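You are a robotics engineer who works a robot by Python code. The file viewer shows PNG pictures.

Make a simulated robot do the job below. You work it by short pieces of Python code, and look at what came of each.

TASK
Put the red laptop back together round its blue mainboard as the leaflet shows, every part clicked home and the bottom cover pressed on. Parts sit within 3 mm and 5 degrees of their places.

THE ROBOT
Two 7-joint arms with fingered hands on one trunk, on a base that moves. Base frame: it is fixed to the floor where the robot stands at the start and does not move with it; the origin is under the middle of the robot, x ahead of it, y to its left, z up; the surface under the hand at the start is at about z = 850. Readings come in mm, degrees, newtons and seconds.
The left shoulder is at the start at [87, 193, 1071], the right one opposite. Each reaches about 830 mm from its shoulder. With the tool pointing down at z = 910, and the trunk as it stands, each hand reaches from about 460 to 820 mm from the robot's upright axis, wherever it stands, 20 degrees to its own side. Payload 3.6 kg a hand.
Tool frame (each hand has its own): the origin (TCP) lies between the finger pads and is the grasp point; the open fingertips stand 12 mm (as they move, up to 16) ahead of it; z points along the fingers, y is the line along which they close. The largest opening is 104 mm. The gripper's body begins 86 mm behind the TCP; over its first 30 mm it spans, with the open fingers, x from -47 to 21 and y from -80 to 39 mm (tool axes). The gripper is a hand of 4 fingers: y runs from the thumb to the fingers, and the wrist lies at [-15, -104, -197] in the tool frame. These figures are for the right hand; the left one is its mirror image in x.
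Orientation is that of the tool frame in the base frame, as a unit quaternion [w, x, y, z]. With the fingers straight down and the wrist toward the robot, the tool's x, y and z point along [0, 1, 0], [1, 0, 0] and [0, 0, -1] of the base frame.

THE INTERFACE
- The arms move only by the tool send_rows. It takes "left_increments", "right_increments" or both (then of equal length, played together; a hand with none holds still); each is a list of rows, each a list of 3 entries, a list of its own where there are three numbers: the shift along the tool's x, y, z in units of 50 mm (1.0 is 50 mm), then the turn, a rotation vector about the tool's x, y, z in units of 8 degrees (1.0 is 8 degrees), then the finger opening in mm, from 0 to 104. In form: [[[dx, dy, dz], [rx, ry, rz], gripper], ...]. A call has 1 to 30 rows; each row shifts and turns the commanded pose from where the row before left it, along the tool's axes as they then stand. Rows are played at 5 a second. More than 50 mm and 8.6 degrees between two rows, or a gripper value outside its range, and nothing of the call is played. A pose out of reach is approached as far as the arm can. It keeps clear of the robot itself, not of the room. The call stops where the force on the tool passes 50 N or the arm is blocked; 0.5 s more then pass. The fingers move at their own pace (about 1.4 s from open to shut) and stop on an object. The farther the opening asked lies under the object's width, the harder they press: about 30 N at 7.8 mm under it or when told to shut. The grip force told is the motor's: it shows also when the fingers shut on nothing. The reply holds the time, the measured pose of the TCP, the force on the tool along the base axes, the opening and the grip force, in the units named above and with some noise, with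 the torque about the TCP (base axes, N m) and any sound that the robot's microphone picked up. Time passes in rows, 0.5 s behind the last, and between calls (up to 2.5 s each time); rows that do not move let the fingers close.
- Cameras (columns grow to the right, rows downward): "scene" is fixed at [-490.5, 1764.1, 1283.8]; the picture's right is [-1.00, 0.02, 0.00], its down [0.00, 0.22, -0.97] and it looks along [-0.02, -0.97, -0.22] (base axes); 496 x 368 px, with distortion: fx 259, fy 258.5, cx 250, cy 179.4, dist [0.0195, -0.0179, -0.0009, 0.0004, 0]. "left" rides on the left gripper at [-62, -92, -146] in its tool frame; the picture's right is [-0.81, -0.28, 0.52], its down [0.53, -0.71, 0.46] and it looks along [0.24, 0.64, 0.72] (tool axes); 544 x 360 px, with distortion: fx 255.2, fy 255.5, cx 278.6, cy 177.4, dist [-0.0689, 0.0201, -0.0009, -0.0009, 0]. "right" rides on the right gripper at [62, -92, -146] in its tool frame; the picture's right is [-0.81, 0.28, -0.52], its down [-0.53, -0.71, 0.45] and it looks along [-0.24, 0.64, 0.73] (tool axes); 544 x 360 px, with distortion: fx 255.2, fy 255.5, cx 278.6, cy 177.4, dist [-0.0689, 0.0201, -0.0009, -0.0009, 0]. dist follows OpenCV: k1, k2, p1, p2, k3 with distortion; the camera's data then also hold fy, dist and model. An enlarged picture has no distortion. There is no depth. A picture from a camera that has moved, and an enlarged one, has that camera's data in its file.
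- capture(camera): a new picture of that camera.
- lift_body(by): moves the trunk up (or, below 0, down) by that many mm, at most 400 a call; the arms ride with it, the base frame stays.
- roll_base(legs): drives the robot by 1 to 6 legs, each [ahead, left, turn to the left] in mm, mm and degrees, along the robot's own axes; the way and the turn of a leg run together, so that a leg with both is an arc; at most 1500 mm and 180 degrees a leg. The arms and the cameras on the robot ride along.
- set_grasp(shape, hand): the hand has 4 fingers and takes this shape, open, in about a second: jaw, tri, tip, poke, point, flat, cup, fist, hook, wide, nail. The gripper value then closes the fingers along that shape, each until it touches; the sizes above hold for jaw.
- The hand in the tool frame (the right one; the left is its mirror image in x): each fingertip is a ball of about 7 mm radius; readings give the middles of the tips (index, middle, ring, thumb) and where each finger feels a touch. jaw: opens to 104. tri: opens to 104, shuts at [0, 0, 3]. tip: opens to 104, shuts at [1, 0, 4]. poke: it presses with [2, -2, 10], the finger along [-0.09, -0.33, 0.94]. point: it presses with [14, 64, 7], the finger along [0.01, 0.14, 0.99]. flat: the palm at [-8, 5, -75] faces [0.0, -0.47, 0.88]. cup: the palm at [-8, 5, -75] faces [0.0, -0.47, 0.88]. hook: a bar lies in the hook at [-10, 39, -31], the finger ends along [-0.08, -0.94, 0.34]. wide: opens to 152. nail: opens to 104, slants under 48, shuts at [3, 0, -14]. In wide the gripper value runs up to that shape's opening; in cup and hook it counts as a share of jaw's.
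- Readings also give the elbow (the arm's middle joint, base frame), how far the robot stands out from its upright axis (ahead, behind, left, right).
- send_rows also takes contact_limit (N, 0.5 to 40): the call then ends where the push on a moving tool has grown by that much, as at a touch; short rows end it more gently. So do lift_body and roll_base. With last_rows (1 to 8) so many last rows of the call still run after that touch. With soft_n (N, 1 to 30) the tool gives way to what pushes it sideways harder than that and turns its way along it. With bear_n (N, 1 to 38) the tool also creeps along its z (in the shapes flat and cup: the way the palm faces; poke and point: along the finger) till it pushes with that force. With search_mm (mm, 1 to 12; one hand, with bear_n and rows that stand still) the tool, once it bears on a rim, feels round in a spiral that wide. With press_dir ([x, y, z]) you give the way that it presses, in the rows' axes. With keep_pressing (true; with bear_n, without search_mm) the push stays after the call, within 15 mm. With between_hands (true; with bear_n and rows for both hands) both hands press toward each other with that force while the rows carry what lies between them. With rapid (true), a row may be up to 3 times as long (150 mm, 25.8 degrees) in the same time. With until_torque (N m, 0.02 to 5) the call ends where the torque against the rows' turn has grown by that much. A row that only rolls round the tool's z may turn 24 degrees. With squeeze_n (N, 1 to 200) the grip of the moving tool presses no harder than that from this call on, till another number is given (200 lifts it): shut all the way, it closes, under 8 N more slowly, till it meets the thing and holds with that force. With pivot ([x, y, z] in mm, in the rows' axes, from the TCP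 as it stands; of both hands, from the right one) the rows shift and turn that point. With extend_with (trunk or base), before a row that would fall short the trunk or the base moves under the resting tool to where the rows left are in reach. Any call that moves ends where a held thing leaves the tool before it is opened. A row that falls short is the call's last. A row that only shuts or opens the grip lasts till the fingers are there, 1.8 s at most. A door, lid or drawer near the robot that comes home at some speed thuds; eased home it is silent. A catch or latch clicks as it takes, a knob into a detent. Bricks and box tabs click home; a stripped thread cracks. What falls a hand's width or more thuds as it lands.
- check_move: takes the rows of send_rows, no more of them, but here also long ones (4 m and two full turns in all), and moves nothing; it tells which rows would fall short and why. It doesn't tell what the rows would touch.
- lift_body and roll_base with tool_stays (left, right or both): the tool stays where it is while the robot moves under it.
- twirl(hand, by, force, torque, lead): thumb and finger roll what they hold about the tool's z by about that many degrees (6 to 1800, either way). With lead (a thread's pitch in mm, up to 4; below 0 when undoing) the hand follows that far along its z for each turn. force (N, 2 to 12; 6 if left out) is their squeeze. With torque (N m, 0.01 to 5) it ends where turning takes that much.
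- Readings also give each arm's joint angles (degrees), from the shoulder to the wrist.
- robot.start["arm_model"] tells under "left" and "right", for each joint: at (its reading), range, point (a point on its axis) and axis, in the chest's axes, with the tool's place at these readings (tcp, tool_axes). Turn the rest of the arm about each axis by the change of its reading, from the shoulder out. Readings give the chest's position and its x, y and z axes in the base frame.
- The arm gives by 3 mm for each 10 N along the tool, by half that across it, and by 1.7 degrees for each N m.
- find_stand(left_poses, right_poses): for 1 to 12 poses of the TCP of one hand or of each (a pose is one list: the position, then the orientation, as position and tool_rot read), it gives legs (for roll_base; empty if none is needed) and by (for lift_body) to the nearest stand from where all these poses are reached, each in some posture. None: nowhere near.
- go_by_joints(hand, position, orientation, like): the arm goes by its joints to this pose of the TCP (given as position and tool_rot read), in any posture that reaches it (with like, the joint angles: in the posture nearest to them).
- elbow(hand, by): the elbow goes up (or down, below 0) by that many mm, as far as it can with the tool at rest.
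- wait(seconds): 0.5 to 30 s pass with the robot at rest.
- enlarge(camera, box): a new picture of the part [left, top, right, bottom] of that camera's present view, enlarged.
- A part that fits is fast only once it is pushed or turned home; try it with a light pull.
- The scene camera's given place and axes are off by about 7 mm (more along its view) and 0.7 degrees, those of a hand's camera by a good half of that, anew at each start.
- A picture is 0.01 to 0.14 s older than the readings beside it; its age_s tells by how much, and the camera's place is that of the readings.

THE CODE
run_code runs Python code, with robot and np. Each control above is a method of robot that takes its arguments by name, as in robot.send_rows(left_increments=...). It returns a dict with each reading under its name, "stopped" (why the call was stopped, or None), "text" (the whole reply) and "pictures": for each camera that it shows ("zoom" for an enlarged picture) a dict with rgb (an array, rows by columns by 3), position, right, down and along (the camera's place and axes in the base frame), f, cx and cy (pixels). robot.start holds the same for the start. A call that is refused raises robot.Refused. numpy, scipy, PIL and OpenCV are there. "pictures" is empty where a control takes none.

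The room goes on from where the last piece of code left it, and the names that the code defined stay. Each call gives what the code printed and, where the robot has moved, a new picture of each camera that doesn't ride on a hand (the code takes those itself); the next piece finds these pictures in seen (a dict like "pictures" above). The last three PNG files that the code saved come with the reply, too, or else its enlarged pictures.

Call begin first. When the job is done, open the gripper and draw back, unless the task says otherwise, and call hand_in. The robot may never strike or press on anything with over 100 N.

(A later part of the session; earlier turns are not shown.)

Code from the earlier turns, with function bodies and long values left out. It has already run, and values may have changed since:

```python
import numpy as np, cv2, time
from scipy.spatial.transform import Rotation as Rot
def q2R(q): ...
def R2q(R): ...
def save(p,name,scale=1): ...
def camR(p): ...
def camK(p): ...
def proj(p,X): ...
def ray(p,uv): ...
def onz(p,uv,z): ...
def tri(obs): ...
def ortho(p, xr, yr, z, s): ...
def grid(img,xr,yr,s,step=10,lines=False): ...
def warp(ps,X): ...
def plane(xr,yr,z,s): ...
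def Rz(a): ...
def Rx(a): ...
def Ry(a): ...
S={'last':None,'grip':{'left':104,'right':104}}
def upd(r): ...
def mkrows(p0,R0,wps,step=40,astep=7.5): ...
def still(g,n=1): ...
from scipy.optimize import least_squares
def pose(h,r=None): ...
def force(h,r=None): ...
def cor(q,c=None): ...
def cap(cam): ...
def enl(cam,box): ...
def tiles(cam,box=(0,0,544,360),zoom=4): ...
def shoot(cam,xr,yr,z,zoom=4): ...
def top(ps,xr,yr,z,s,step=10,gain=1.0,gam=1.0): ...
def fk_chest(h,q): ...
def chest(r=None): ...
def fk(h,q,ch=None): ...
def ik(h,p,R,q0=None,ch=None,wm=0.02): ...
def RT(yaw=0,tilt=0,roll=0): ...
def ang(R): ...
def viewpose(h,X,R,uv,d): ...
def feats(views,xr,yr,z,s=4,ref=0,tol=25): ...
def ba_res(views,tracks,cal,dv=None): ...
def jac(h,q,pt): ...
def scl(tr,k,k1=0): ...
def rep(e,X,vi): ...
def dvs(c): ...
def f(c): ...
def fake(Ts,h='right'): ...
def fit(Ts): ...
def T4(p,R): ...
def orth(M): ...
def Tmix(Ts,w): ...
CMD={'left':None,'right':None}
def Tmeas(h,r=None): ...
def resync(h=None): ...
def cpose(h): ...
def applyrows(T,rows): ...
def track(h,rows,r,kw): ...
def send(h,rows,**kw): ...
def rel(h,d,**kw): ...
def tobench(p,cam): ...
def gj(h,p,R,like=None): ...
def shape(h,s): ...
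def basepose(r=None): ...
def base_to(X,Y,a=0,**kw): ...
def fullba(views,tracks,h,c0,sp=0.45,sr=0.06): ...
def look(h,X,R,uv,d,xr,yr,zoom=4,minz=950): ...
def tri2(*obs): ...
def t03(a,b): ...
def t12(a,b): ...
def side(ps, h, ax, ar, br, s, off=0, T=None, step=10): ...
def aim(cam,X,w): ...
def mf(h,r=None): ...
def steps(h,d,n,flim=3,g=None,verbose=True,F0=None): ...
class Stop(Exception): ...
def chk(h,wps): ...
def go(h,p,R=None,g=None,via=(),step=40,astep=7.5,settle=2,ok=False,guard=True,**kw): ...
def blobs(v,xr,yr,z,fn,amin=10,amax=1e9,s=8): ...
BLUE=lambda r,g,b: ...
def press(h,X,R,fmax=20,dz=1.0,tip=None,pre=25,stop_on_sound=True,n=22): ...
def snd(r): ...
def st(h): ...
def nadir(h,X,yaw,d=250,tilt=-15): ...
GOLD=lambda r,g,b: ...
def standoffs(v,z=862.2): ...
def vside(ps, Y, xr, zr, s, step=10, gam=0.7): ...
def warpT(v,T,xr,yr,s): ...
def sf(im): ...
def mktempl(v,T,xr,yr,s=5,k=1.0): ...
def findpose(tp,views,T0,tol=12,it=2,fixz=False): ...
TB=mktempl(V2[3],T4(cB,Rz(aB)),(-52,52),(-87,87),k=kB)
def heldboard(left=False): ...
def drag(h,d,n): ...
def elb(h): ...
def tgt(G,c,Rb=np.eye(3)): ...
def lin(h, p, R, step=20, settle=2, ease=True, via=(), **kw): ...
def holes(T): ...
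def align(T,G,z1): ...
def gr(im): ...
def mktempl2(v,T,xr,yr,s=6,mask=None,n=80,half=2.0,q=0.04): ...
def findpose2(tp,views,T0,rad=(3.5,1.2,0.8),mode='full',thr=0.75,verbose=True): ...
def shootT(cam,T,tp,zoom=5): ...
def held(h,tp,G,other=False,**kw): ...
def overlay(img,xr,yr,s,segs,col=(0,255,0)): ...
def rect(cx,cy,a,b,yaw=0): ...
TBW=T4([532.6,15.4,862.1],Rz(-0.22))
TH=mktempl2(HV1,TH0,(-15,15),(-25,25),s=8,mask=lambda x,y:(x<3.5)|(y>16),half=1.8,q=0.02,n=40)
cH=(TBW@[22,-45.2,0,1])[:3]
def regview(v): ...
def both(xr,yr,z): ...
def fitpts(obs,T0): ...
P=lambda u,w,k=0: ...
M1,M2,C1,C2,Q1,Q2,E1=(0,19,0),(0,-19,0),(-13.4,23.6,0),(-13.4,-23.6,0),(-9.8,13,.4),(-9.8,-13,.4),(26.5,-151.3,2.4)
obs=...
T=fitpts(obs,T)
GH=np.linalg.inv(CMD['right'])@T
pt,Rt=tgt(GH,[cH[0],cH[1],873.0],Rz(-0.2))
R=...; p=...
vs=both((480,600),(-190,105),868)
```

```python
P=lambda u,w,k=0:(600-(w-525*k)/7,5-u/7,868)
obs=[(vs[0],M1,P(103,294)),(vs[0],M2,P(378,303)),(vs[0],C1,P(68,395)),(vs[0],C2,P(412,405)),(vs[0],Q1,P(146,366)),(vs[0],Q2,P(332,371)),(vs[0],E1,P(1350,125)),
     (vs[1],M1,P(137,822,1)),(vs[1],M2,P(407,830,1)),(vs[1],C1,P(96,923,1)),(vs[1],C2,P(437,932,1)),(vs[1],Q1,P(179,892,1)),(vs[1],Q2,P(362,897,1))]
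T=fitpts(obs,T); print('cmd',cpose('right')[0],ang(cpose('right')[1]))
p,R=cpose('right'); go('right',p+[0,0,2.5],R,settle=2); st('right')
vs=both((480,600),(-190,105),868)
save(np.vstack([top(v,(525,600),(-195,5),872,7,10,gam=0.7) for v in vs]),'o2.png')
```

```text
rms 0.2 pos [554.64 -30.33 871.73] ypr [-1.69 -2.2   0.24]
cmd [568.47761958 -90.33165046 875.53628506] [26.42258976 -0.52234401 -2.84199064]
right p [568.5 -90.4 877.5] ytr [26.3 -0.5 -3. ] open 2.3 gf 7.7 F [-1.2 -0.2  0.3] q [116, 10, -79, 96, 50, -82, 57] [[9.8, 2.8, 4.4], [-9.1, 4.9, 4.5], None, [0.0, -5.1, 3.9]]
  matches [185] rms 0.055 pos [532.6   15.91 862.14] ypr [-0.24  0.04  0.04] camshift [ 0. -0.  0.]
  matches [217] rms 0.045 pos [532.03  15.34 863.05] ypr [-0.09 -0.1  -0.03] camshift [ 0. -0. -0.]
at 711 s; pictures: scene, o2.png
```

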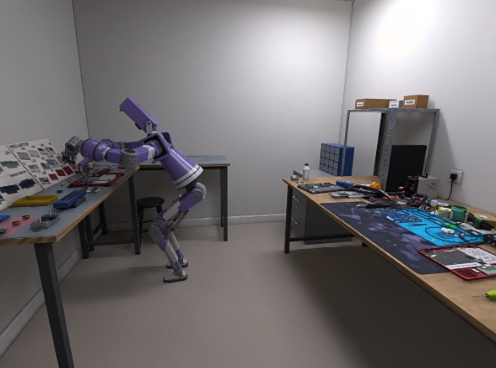

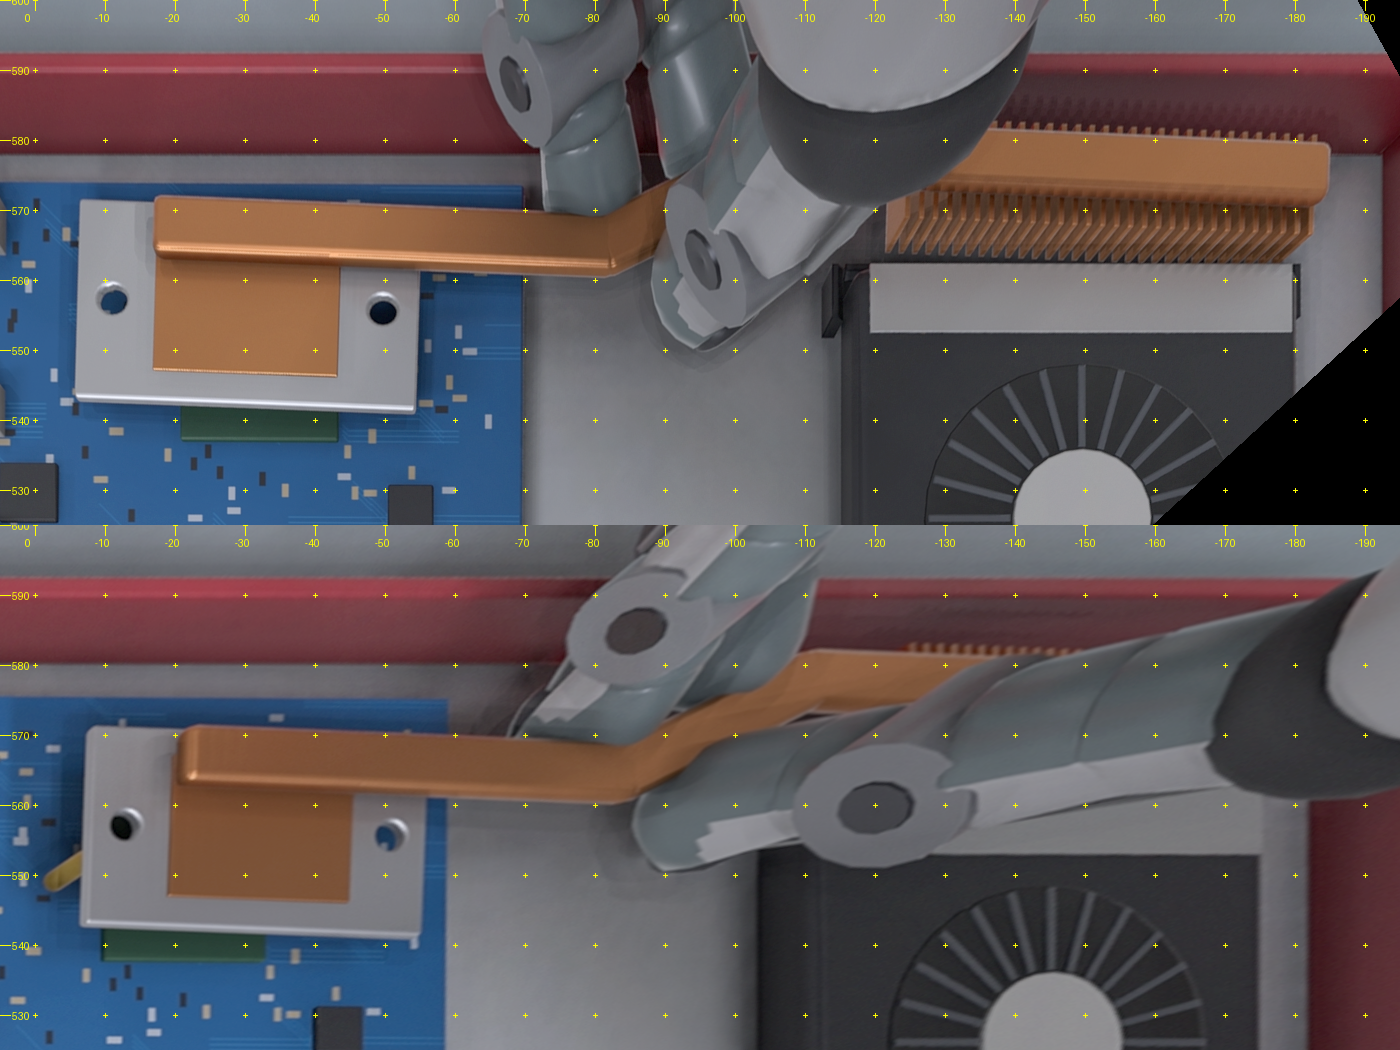

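```python
P=lambda u,w,k=0:(600-(w-525*k)/7,5-u/7,872)
obs=[(vs[0],M1,P(112,298)),(vs[0],M2,P(383,308)),(vs[0],C1,P(77,398)),(vs[0],C2,P(415,409)),(vs[0],Q1,P(154,368)),(vs[0],Q2,P(337,375)),(vs[0],E1,P(1329,144)),
     (vs[1],M1,P(126,824,1)),(vs[1],M2,P(392,834,1)),(vs[1],C1,P(86,922,1)),(vs[1],C2,P(421,934,1)),(vs[1],Q1,P(168,893,1)),(vs[1],Q2,P(349,900,1))]
T=fitpts(obs,T); GH=np.linalg.inv(CMD['right'])@T
e=Rot.from_matrix(T[:3,:3]).as_euler('ZYX',degrees=True)
def Rzyx(a,b,c): return Rot.from_euler('ZYX',[a,b,c],degrees=True).as_matrix()
p1,R1=tgt(GH,[cH[0]-0.1,cH[1],873.0],Rzyx(-0.9,-1,-0.5)); p2,R2=tgt(GH,[cH[0]-0.1,cH[1],868.3],Rzyx(-0.9,-1,-3.6)); print(p1,ang(R1),p2,ang(R2))
go('right',p1,R1,settle=1); st('right')
go('right',p2,R2,astep=0.8,settle=2,ok=True); st('right')
vs=both((480,600),(-190,105),868)
save(np.vstack([top(v,(525,600),(-195,5),868,7,10,gam=0.7) for v in vs]),'o2.png')
```

```text
rms 0.18 pos [555.61 -30.73 873.35] ypr [-1.8  -1.59  0.72]
[568.18511919 -89.15164942 878.74810511] [27.2616703  -1.61891118 -3.65226446] [568.13556134 -88.76757865 877.23253658] [27.09537095 -3.07807819 -6.38921365]
right p [568.2 -88.8 879.2] ytr [27.1 -2.  -3.4] open 0.8 gf 7.9 F [-0.2  0.  -0.3] q [116, 10, -79, 95, 52, -83, 55] [[10.5, 3.4, 4.6], [-9.5, 3.6, 3.7], None, [0.2, -4.5, 2.7]]
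right p [567.3 -89.  877.9] ytr [27.1 -2.9 -6.5] open 0.7 gf 8.1 F [-1.   0.5  1.6] q [117, 8, -80, 93, 52, -85, 54] [[9.9, 2.9, 4.0], [-9.1, 8.1, 3.5], None, [-0.1, -4.6, 3.0]]
  matches [181] rms 0.053 pos [532.48  15.88 862.18] ypr [-0.14  0.08  0.07] camshift [-0.  0.  0.]
  matches [208] rms 0.048 pos [532.07  15.29 863.04] ypr [-0.09 -0.11 -0.04] camshift [-0.  0.  0.]
at 713 s; pictures: scene, o2.png
```

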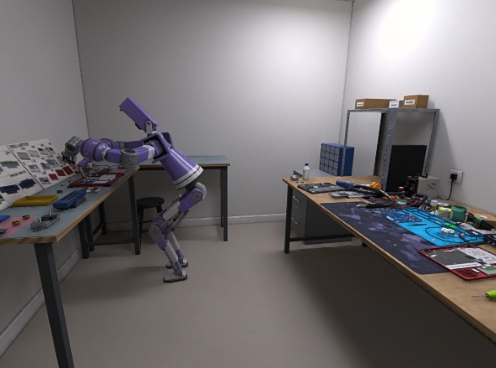

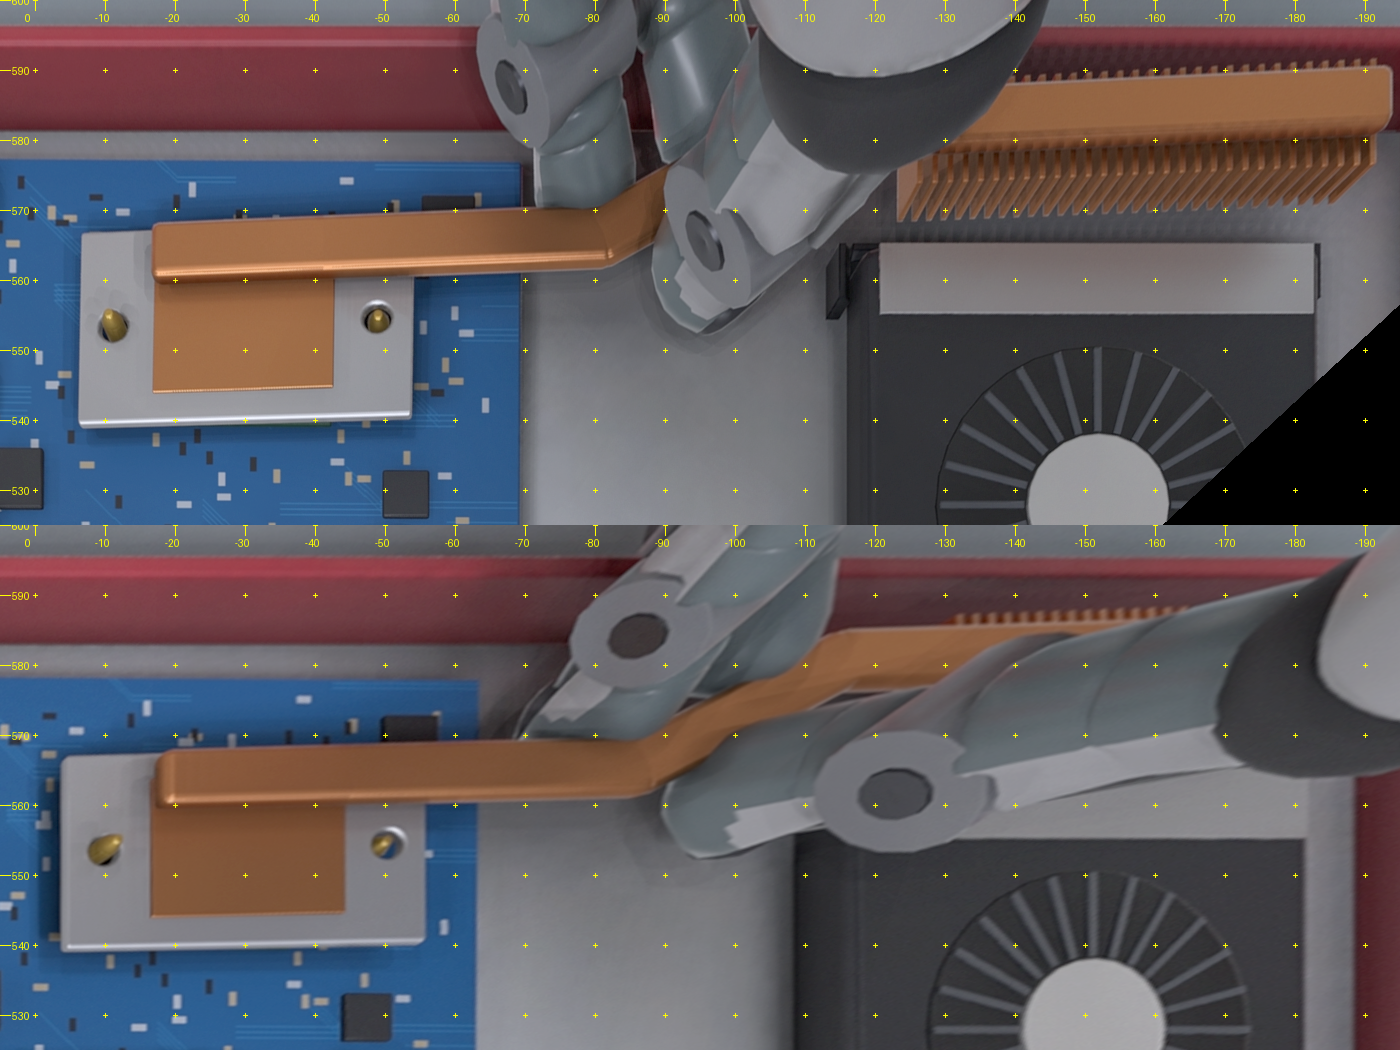

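```python
send('right',still(6,2),squeeze_n=200); st('right'); send('right',still(12,3)); st('right')
rel('right',[0,0,15],step=5,ok=True); rel('right',[0,0,15],ok=True)
vs=both((480,600),(-190,105),868)
save(np.vstack([top(v,(525,600),(-195,5),866,7,10,gam=0.7) for v in vs]),'o2.png')
```

```text
right p [566.8 -89.2 877.7] ytr [27.  -2.9 -6.6] open 6.4 gf 0.0 F [-1.4  0.2  1.5] q [117, 8, -80, 93, 52, -85, 54] [None, [-8.8, 17.5, 4.0], None, [-0.1, -5.2, 2.1]]
right p [566.6 -90.8 879.6] ytr [26.9 -2.8 -6.4] open 12.5 gf 0.0 F [-3.4 -1.   3.5] q [117, 8, -80, 94, 52, -85, 54] [None, [-9.5, 20.5, 5.9], None, None]
  matches [208] rms 0.052 pos [533.53  16.45 862.32] ypr [-0.06  0.03  0.02] camshift [-0. -0.  0.]
  matches [225] rms 0.052 pos [533.12  15.72 862.73] ypr [ 0.07 -0.12 -0.05] camshift [-0.  0.  0.]
at 718 s; pictures: scene, o2.png
```

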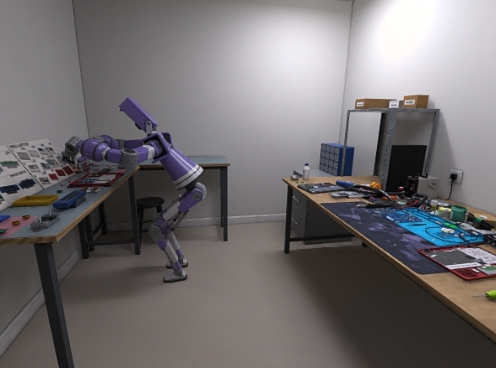

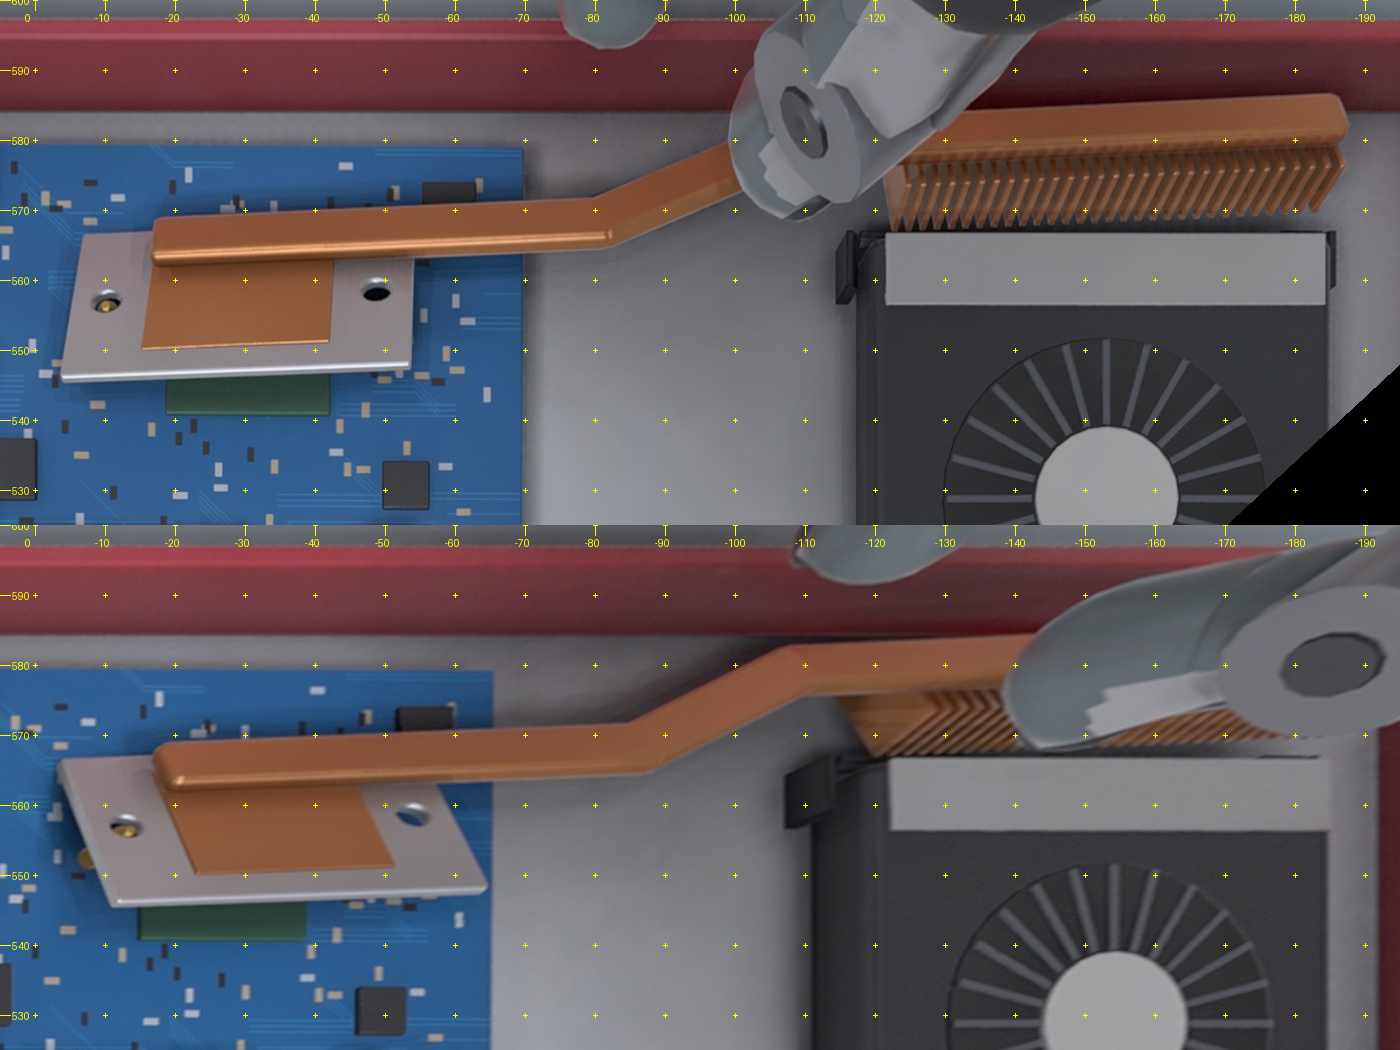

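```python
P=lambda u,w,k=0:(600-(w-525*k)/7,5-u/7,866)
F1=(13.7,23.6,0)
obs=[(vs[0],M1,P(106,300)),(vs[0],M2,P(376,289)),(vs[0],C1,P(62,376)),(vs[0],C2,P(411,363)),(vs[0],Q1,P(142,348)),(vs[0],Q2,P(329,340)),(vs[0],E1,P(1338,96)),(vs[0],F1,P(83,234)),
     (vs[1],M1,P(126,826,1)),(vs[1],M2,P(414,815,1)),(vs[1],C1,P(115,902,1)),(vs[1],C2,P(487,886,1)),(vs[1],Q1,P(197,872,1)),(vs[1],Q2,P(395,864,1)),(vs[1],F1,P(63,761,1))]
T=fitpts(obs,T)
for n,M in (('h1 top',M1),('h2 top',M2),('h1 bot',(0,19,-1.5)),('h2 bot',(0,-19,-1.5)),('near l',C1),('near r',C2),('far l bot',(13.7,23.6,-1.5)),('far r bot',(13.7,-23.6,-1.5)),('fin far end bot',(29.7,-151,-6.5)),('fin near end bot',(15.7,-151,-6.5)),('fin far start bot',(29.7,-93,-6.5)),('fin near start bot',(15.7,-93,-6.5)),('pipe end far',(26.7,-151,3))):
    print(n,(T@np.r_[M,1])[:3].round(1))
print('pins',(TBW@[22,-26.2,8,1])[:3],(TBW@[22,-64.2,8,1])[:3])
save(aim('left',[556,-35,868],91),'z1.png',2.2); save(aim('right',[556,-30,868],100),'z2.png',2.2)
```

```text
rms 0.19 pos [555.52 -29.87 869.79] ypr [-1.27 21.03 -4.06]
h1 top [555.5 -10.9 868.5]
h2 top [555.6 -48.8 871. ]
h1 bot [554.9 -11.  867.1]
h2 bot [555.  -48.9 869.6]
near l [542.9  -6.  873. ]
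near r [543.1 -53.1 876.2]
far l bot [567.7  -6.7 861.9]
far r bot [567.8 -53.8 865. ]
fin far end bot [ 581.4 -181.6  863.1]
fin near end bot [ 568.3 -181.3  868.1]
fin far start bot [ 581.2 -123.7  859.2]
fin near start bot [ 568.1 -123.4  864.2]
pipe end far [ 582.  -180.9  873. ]
pins [554.49923729 -10.88428059 870.1       ] [554.35332812 -48.88400046 870.1       ]
at 718 s; pictures: z1.png, z2.png
```

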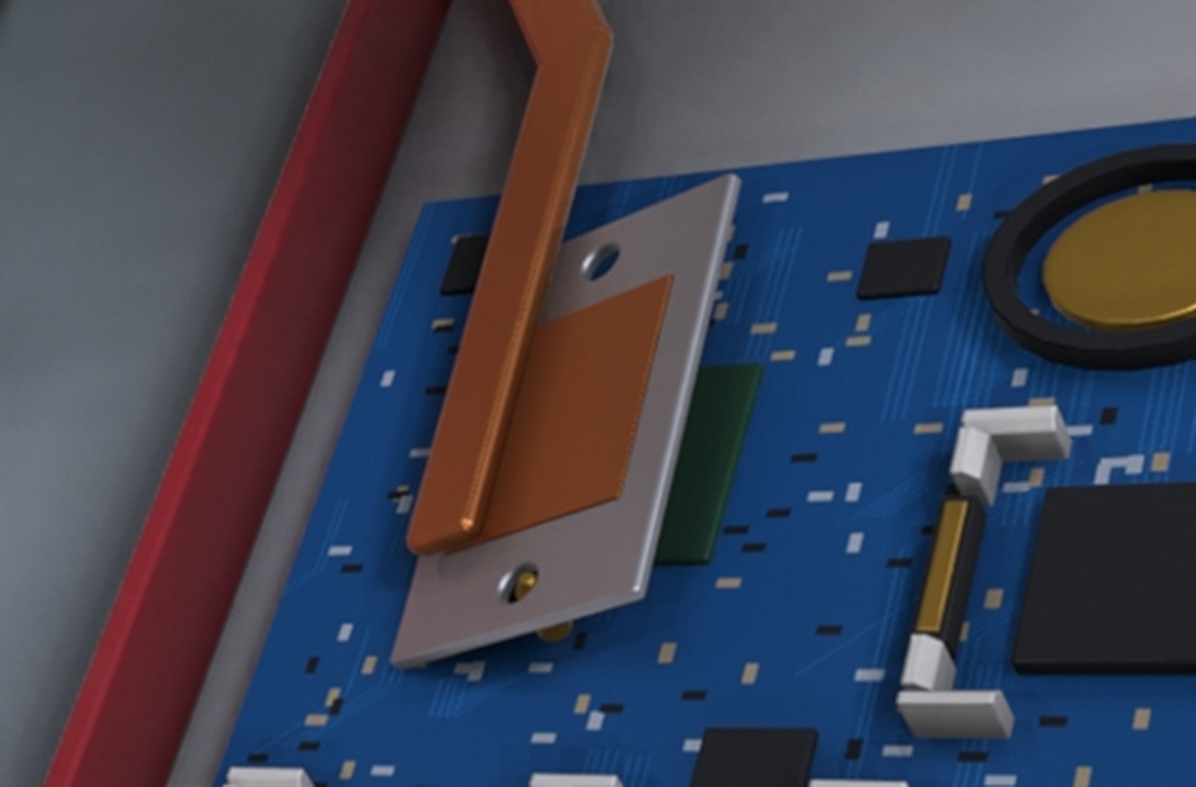

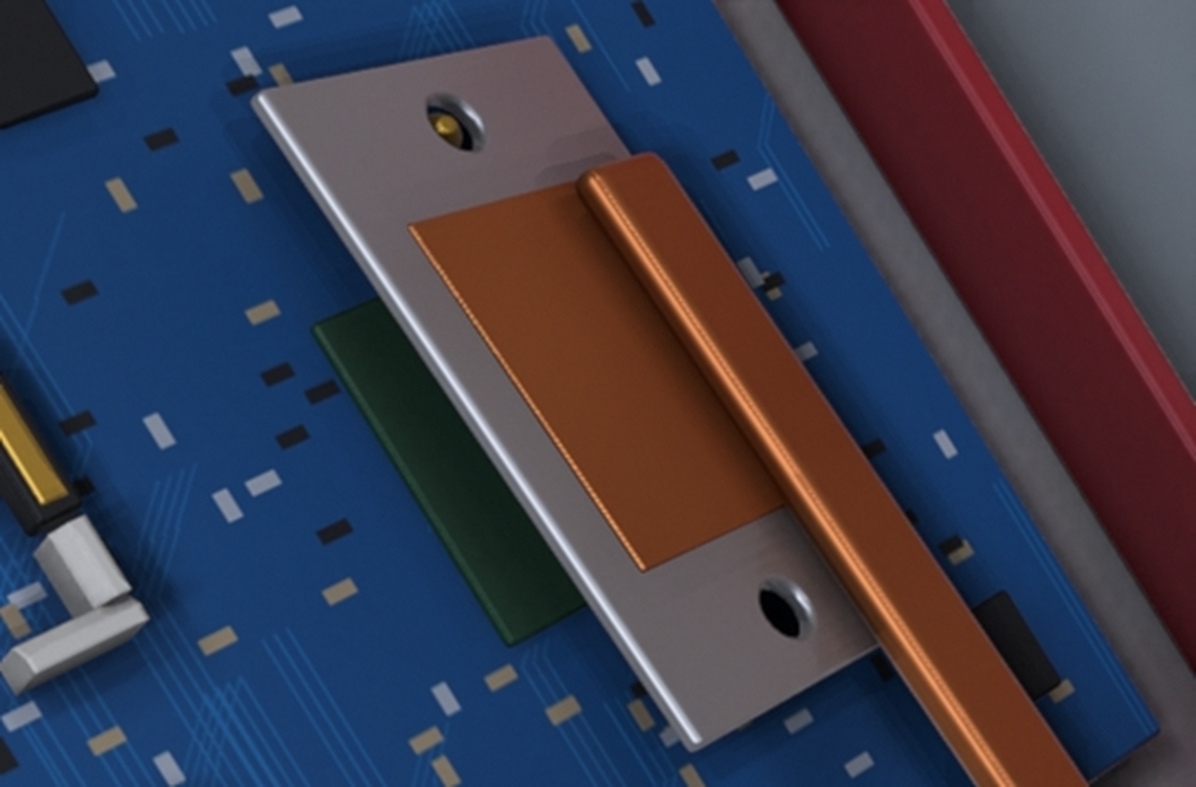

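```python
go('right',[580,-200,960],RT(50,15),via=[([570,-110,950],RT(30,0))]); shape('right','poke')
shape('left','poke')
TBc=T4([533.3,15.9,862.2],Rz(0.0))
R=RT(-70,20); tipc=np.array([-3,-1,3.])
ball=np.array([551.3,-31,880.5]); p=ball-R@tipc
go('left',p+[0,0,25],R); go('left',p+[0,0,2],step=8,settle=3); st('left'); print(S['last']['left_fingertips'][0],elb('left'))
save(aim('right',[556,-35,872],100),'z1.png',2.2)
```

```text
[] 0.0 [[2.2, 4.8, 3.9], [-9.2, -3.4, -45.5], [-25.9, -7.7, -49.6], [10.0, 1.7, -39.3]]
[] 0.1 [[-2.1, 3.2, 3.8], [8.9, -4.0, -45.7], [25.2, -6.2, -48.3], [-11.5, -0.5, -36.0]]
left p [553.1 -29.1 886.3] ytr [-69.8  19.8  -0.1] open 0.1 gf 0.0 F [-0.4 -0.  -0. ] q [94, 64, -56, 102, 117, -54, -47] 
[-1.7, 1.1, 3.0] [255.79747275 262.99854169 999.5       ]
at 726 s; pictures: scene, z1.png
```

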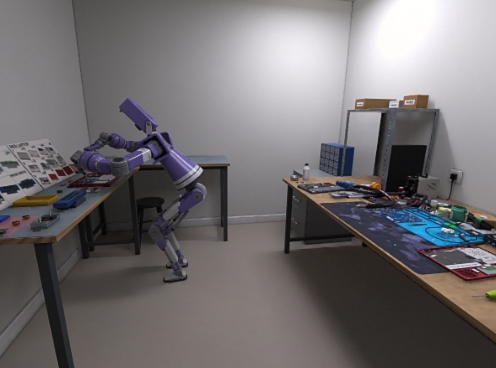

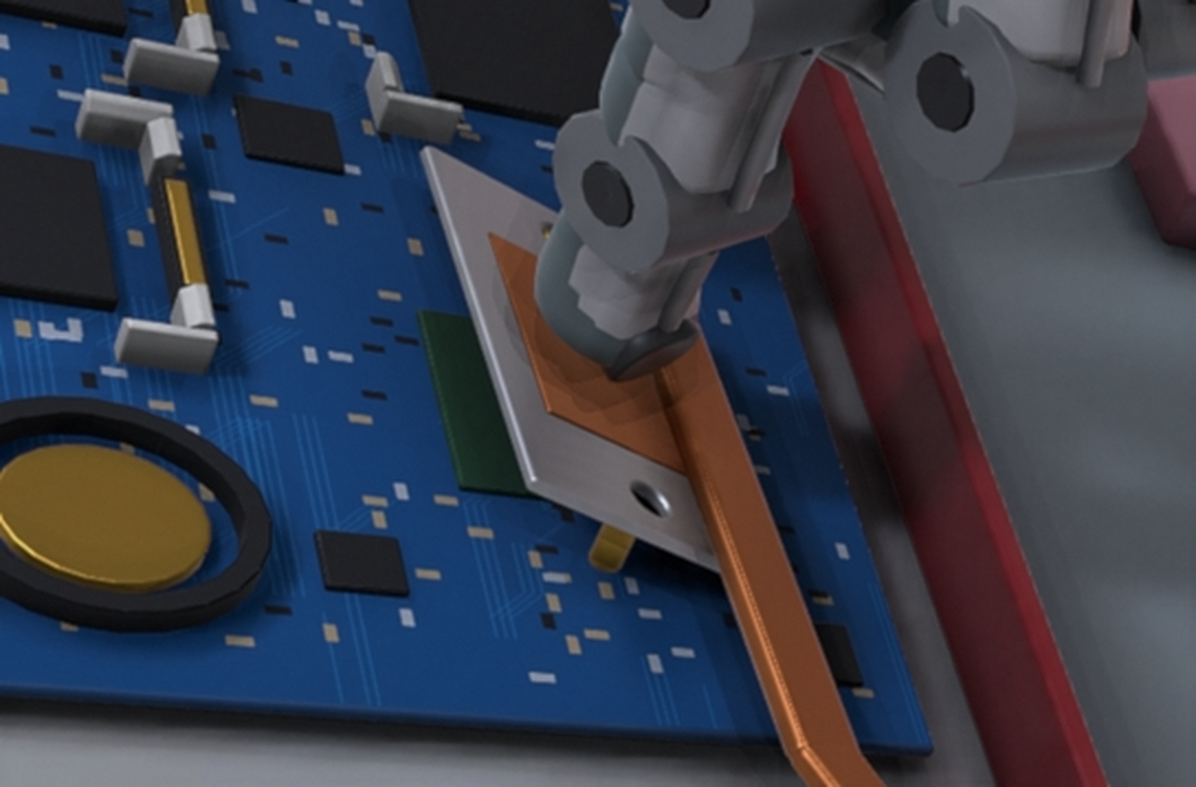

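```python
F0=mf('left'); ims=[]
for i in range(11):
    F=steps('left',[-0.2,0,-1],1,F0=F0); 
    if i in (4,6,8): ims.append(aim('right',[556,-35,870],100)['rgb'])
    if np.linalg.norm(F)>2.2: break
ims.append(aim('right',[556,-35,870],100)['rgb'])
while len(ims)<4: ims.append(ims[-1])
save(np.vstack([np.hstack(ims[:2]),np.hstack(ims[2:4])]),'z1.png',1.3); st('left')
```

```text
cmd [553.6 -29.7 884.7] meas [552.7 -29.1 884.5] F [ 0.3 -0.1 -0. ] op 0.1
 cmd [553.5 -29.7 883.6] meas [554.  -30.2 882.9] F [0.4 0.2 0.3] op 0.1
 cmd [553.3 -29.8 882.6] meas [553.7 -30.2 882.6] F [ 0.4 -0.  -0.1] op 0.1
 cmd [553.2 -29.9 881.7] meas [553.7 -30.3 882.6] F [ 0.6  0.1 -0. ] op 0.1
 cmd [553.1 -29.9 880.7] meas [553.5 -30.6 881.1] F [0.2 0.  0.4] op 0.1
 cmd [552.9 -30.  879.7] meas [553.5 -30.9 879.4] F [0.5 0.1 0.1] op 0.1
 cmd [552.7 -30.  878.7] meas [552.8 -30.3 878.9] F [ 0.8  0.3 -0.1] op 0.1
 cmd [552.5 -29.9 877.7] meas [552.3 -29.6 877.9] F [0.7 0.2 0. ] op 0.1
 cmd [552.3 -30.1 876.7] meas [552.3 -30.9 876.6] F [ 0.5 -0.1  0.5] op 0.1
 cmd [552.1 -30.1 875.7] meas [552.2 -30.8 876.1] F [0.8 0.2 1.4] op 0.1
  [left] heard: snap
 cmd [551.9 -30.1 874.7] meas [551.5 -30.6 876.3] F [1.3 0.5 3.3] op 0.1
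left p [551.5 -30.6 876.3] ytr [-69.7  19.8   0.2] open 0.1 gf 0.1 F [0.8 0.5 3.3] q [92, 65, -56, 103, 117, -53, -48] [[-3.7, 2.6, 10.2], None, None, None]
at 737 s; pictures: scene, z1.png
```

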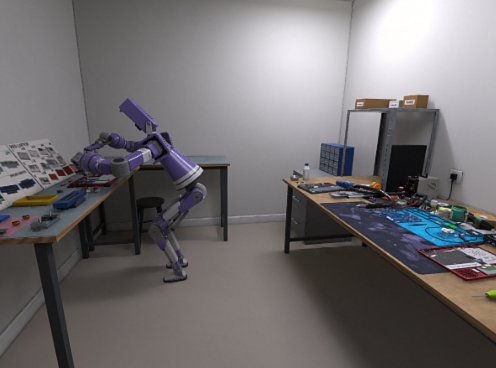

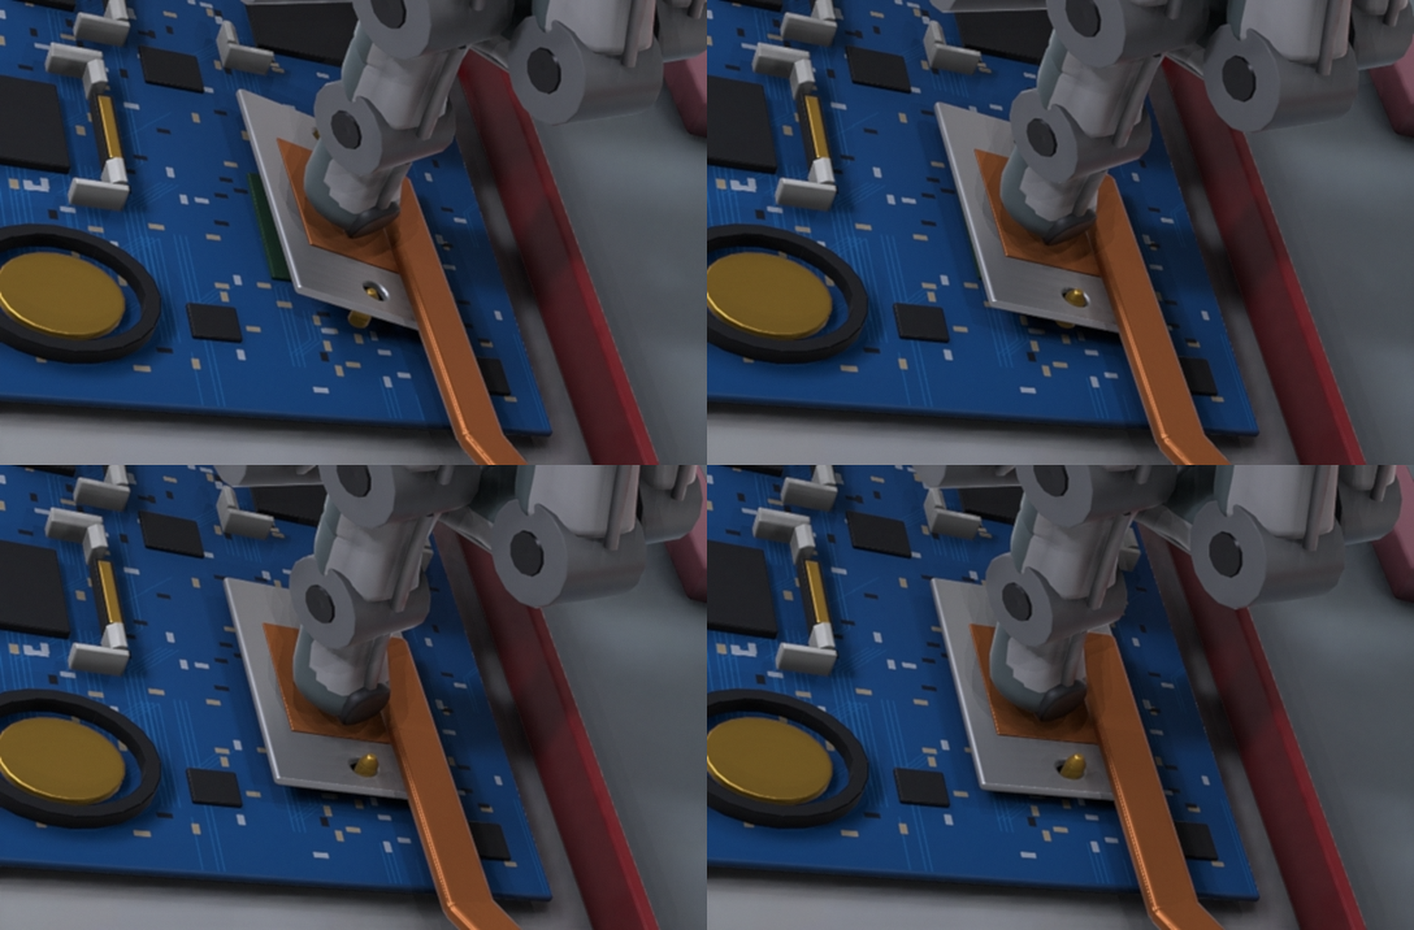

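```python
rel('left',[0,0,15],step=6,ok=True); rel('left',[0,0,20],ok=True); go('left',[540,170,1000],RT(-40,10))
p,R=nadir('right',[545,-90,863],20,280); go('right',p,R,settle=3)
v=shoot('right',(478,600),(-210,115),863,5); Tb=findpose(TB,[v],TBW)
save(top(v,(478,600),(-210,115),865,4.3,10,gam=0.7),'o1.png')
T=findpose2(TH,[v],T4((Tb@[22,-45.2,3.5,1])[:3],np.eye(3)),mode='plane'); print((Tb@[22,-45.2,3.5,1])[:3])
```

```text
matches [138] rms 0.053 pos [532.58  15.7  861.04] ypr [ 0.01 -0.11 -0.19] camshift [0. 0. 0.]
  n [11] rms 0.109 pos [554.27 -29.56 864.73] ypr [-0.42  0.    0.  ] camshift [-0.   0.   0.4]
[554.57873296 -29.48930088 864.72991526]
at 742 s; pictures: scene, o1.png
```

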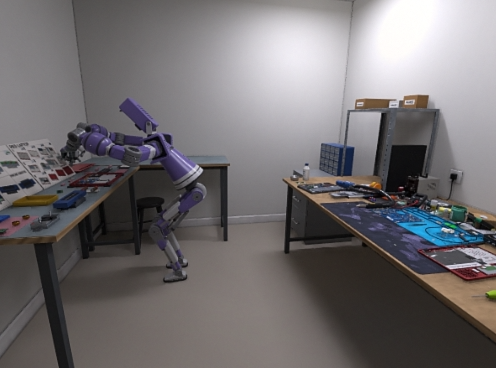

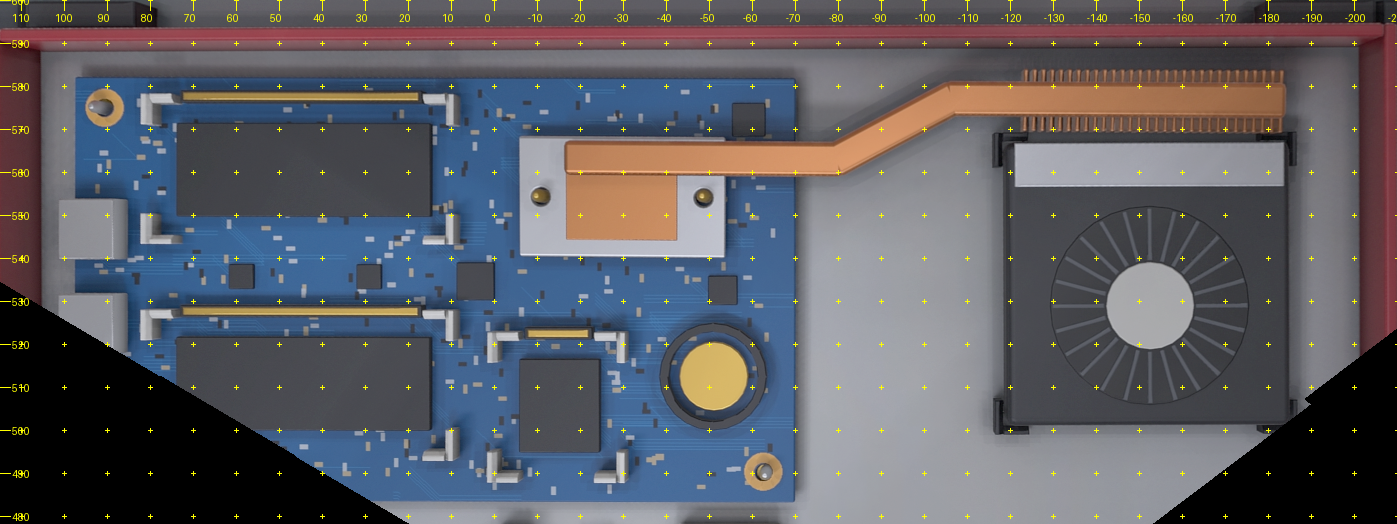

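```python
def vchest(X,Y):
    c,Rc=chest(); b,a=basepose(); return (c+np.r_[np.array([X,Y])-b,0],Rc)
qm=[127,54,-69,100,88,-80,20]
for bx,by in ((0,200),(20,250),(-20,200)):
    ch=vchest(bx,by); out=[]
    for p,yw in (([604,298,841],64),([604,205,841],25),([604,205,841],-40),([604,205,841],-90),([604,205,841],90),([561,45,860],0),([511,45,860],0)):
        q,e,m=ik('right',np.array(p,float),RT(yw),qm,ch); out.append('%d:%.0f/%.0f/e%d'%(yw,e,m,q[3]))
    print(bx,by,out)
go('right',[520,-200,1020],RT(20,10)); go('left',[480,160,1080],RT(-30,20))
base_to(10,220); st('left'); st('right'); print(elb('left'),elb('right'))
save(cap('left'),'l.png',2); save(cap('right'),'r.png',2)
```

```text
0 200 ['64:0/36/e72', '25:0/47/e95', '-40:0/24/e81', '-90:0/9/e41', '90:0/41/e64', '0:0/28/e116', '0:0/16/e127']
20 250 ['64:0/47/e84', '25:0/40/e103', '-40:0/24/e94', '-90:0/14/e63', '90:0/42/e74', '0:0/23/e120', '0:0/12/e131']
-20 200 ['64:0/34/e65', '25:0/49/e89', '-40:0/24/e75', '-90:0/3/e23', '90:0/39/e55', '0:0/33/e111', '0:0/21/e123']
[] (array([ 12.49556772, 223.33201917]), 0.5999999999999996)
left p [ 464.5  585.6 1078.8] ytr [-30.2  19.8   0. ] open 0.1 gf 0.0 F [-0.3 -0.   1. ] q [110, 99, -46, 111, 117, -61, -14] 
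right p [ 506.5  225.  1019.4] ytr [19.8  9.9  0.2] open 0.0 gf 0.1 F [-0.5  0.1 -0.4] q [128, 32, -68, 123, 62, -92, 67] 
[  76.6908712   724.82317863 1096.5       ] [ 380.95589431 -108.12001014 1097.4       ]
at 749 s; pictures: scene, l.png, r.png
```

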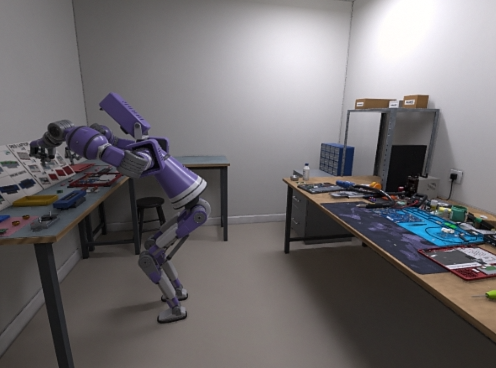

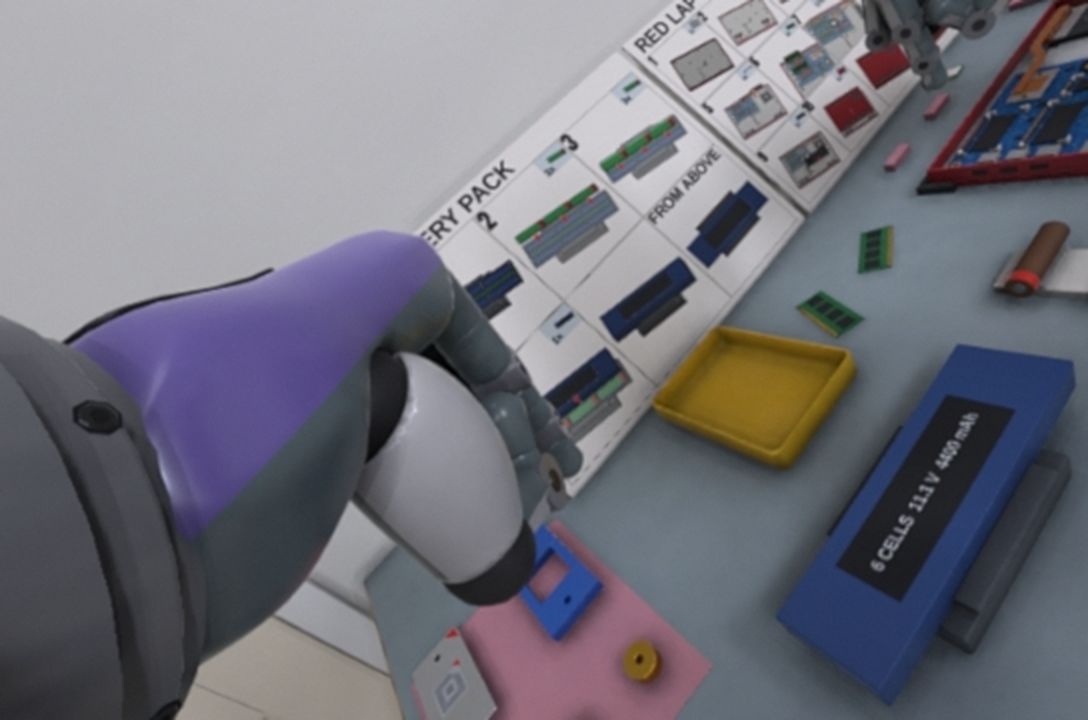

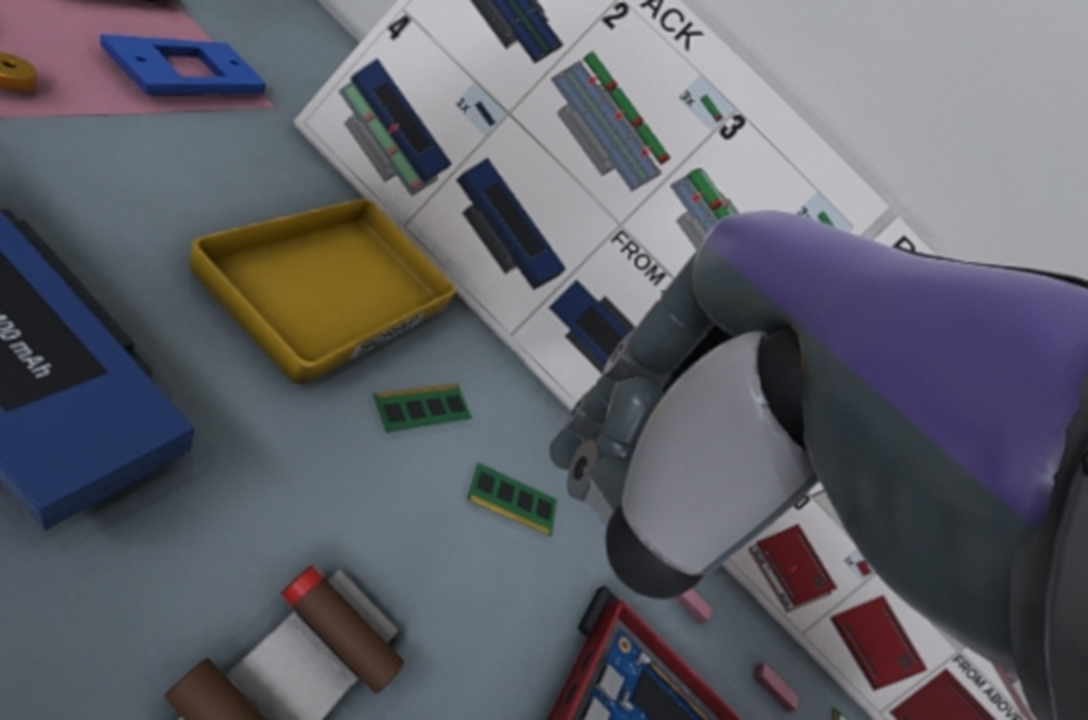

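```python
shape('right','nail'); send('right',still(40,3))
p,R=nadir('right',[580,255,849],30,250); print(p,ik('right',p,R)[1:]); go('right',p,R,settle=3)
RV1=shoot('right',(540,690),(160,385),849,6); print(cor(RV1[0])['position'])
RV2=look('right',[604,280,849],RT(60,15),(170,160),300,(540,690),(160,385),zoom=6,minz=920); print(cor(RV2[0])['position'])
save(np.vstack([top(v,(545,665),(160,385),849,6,10,gam=0.8) for v in (RV1,RV2)]),'o1.png')
```

```text
[] 95.8 [[0.0, 53.0, 3.1], [-8.6, -3.8, -47.0], [-25.5, -7.2, -55.0], [0.5, -58.1, 2.0]]
[655.23449521 226.84522268 934.16347721] (np.float64(0.00030774461996488215), np.float64(29.022612276148635))
[ 576.99337958  259.96387968 1091.99142265]
look [645. 151. 934.] ik 0.0 54
[ 524.49326241   76.89942653 1045.20714275]
at 756 s; pictures: scene, o1.png
```

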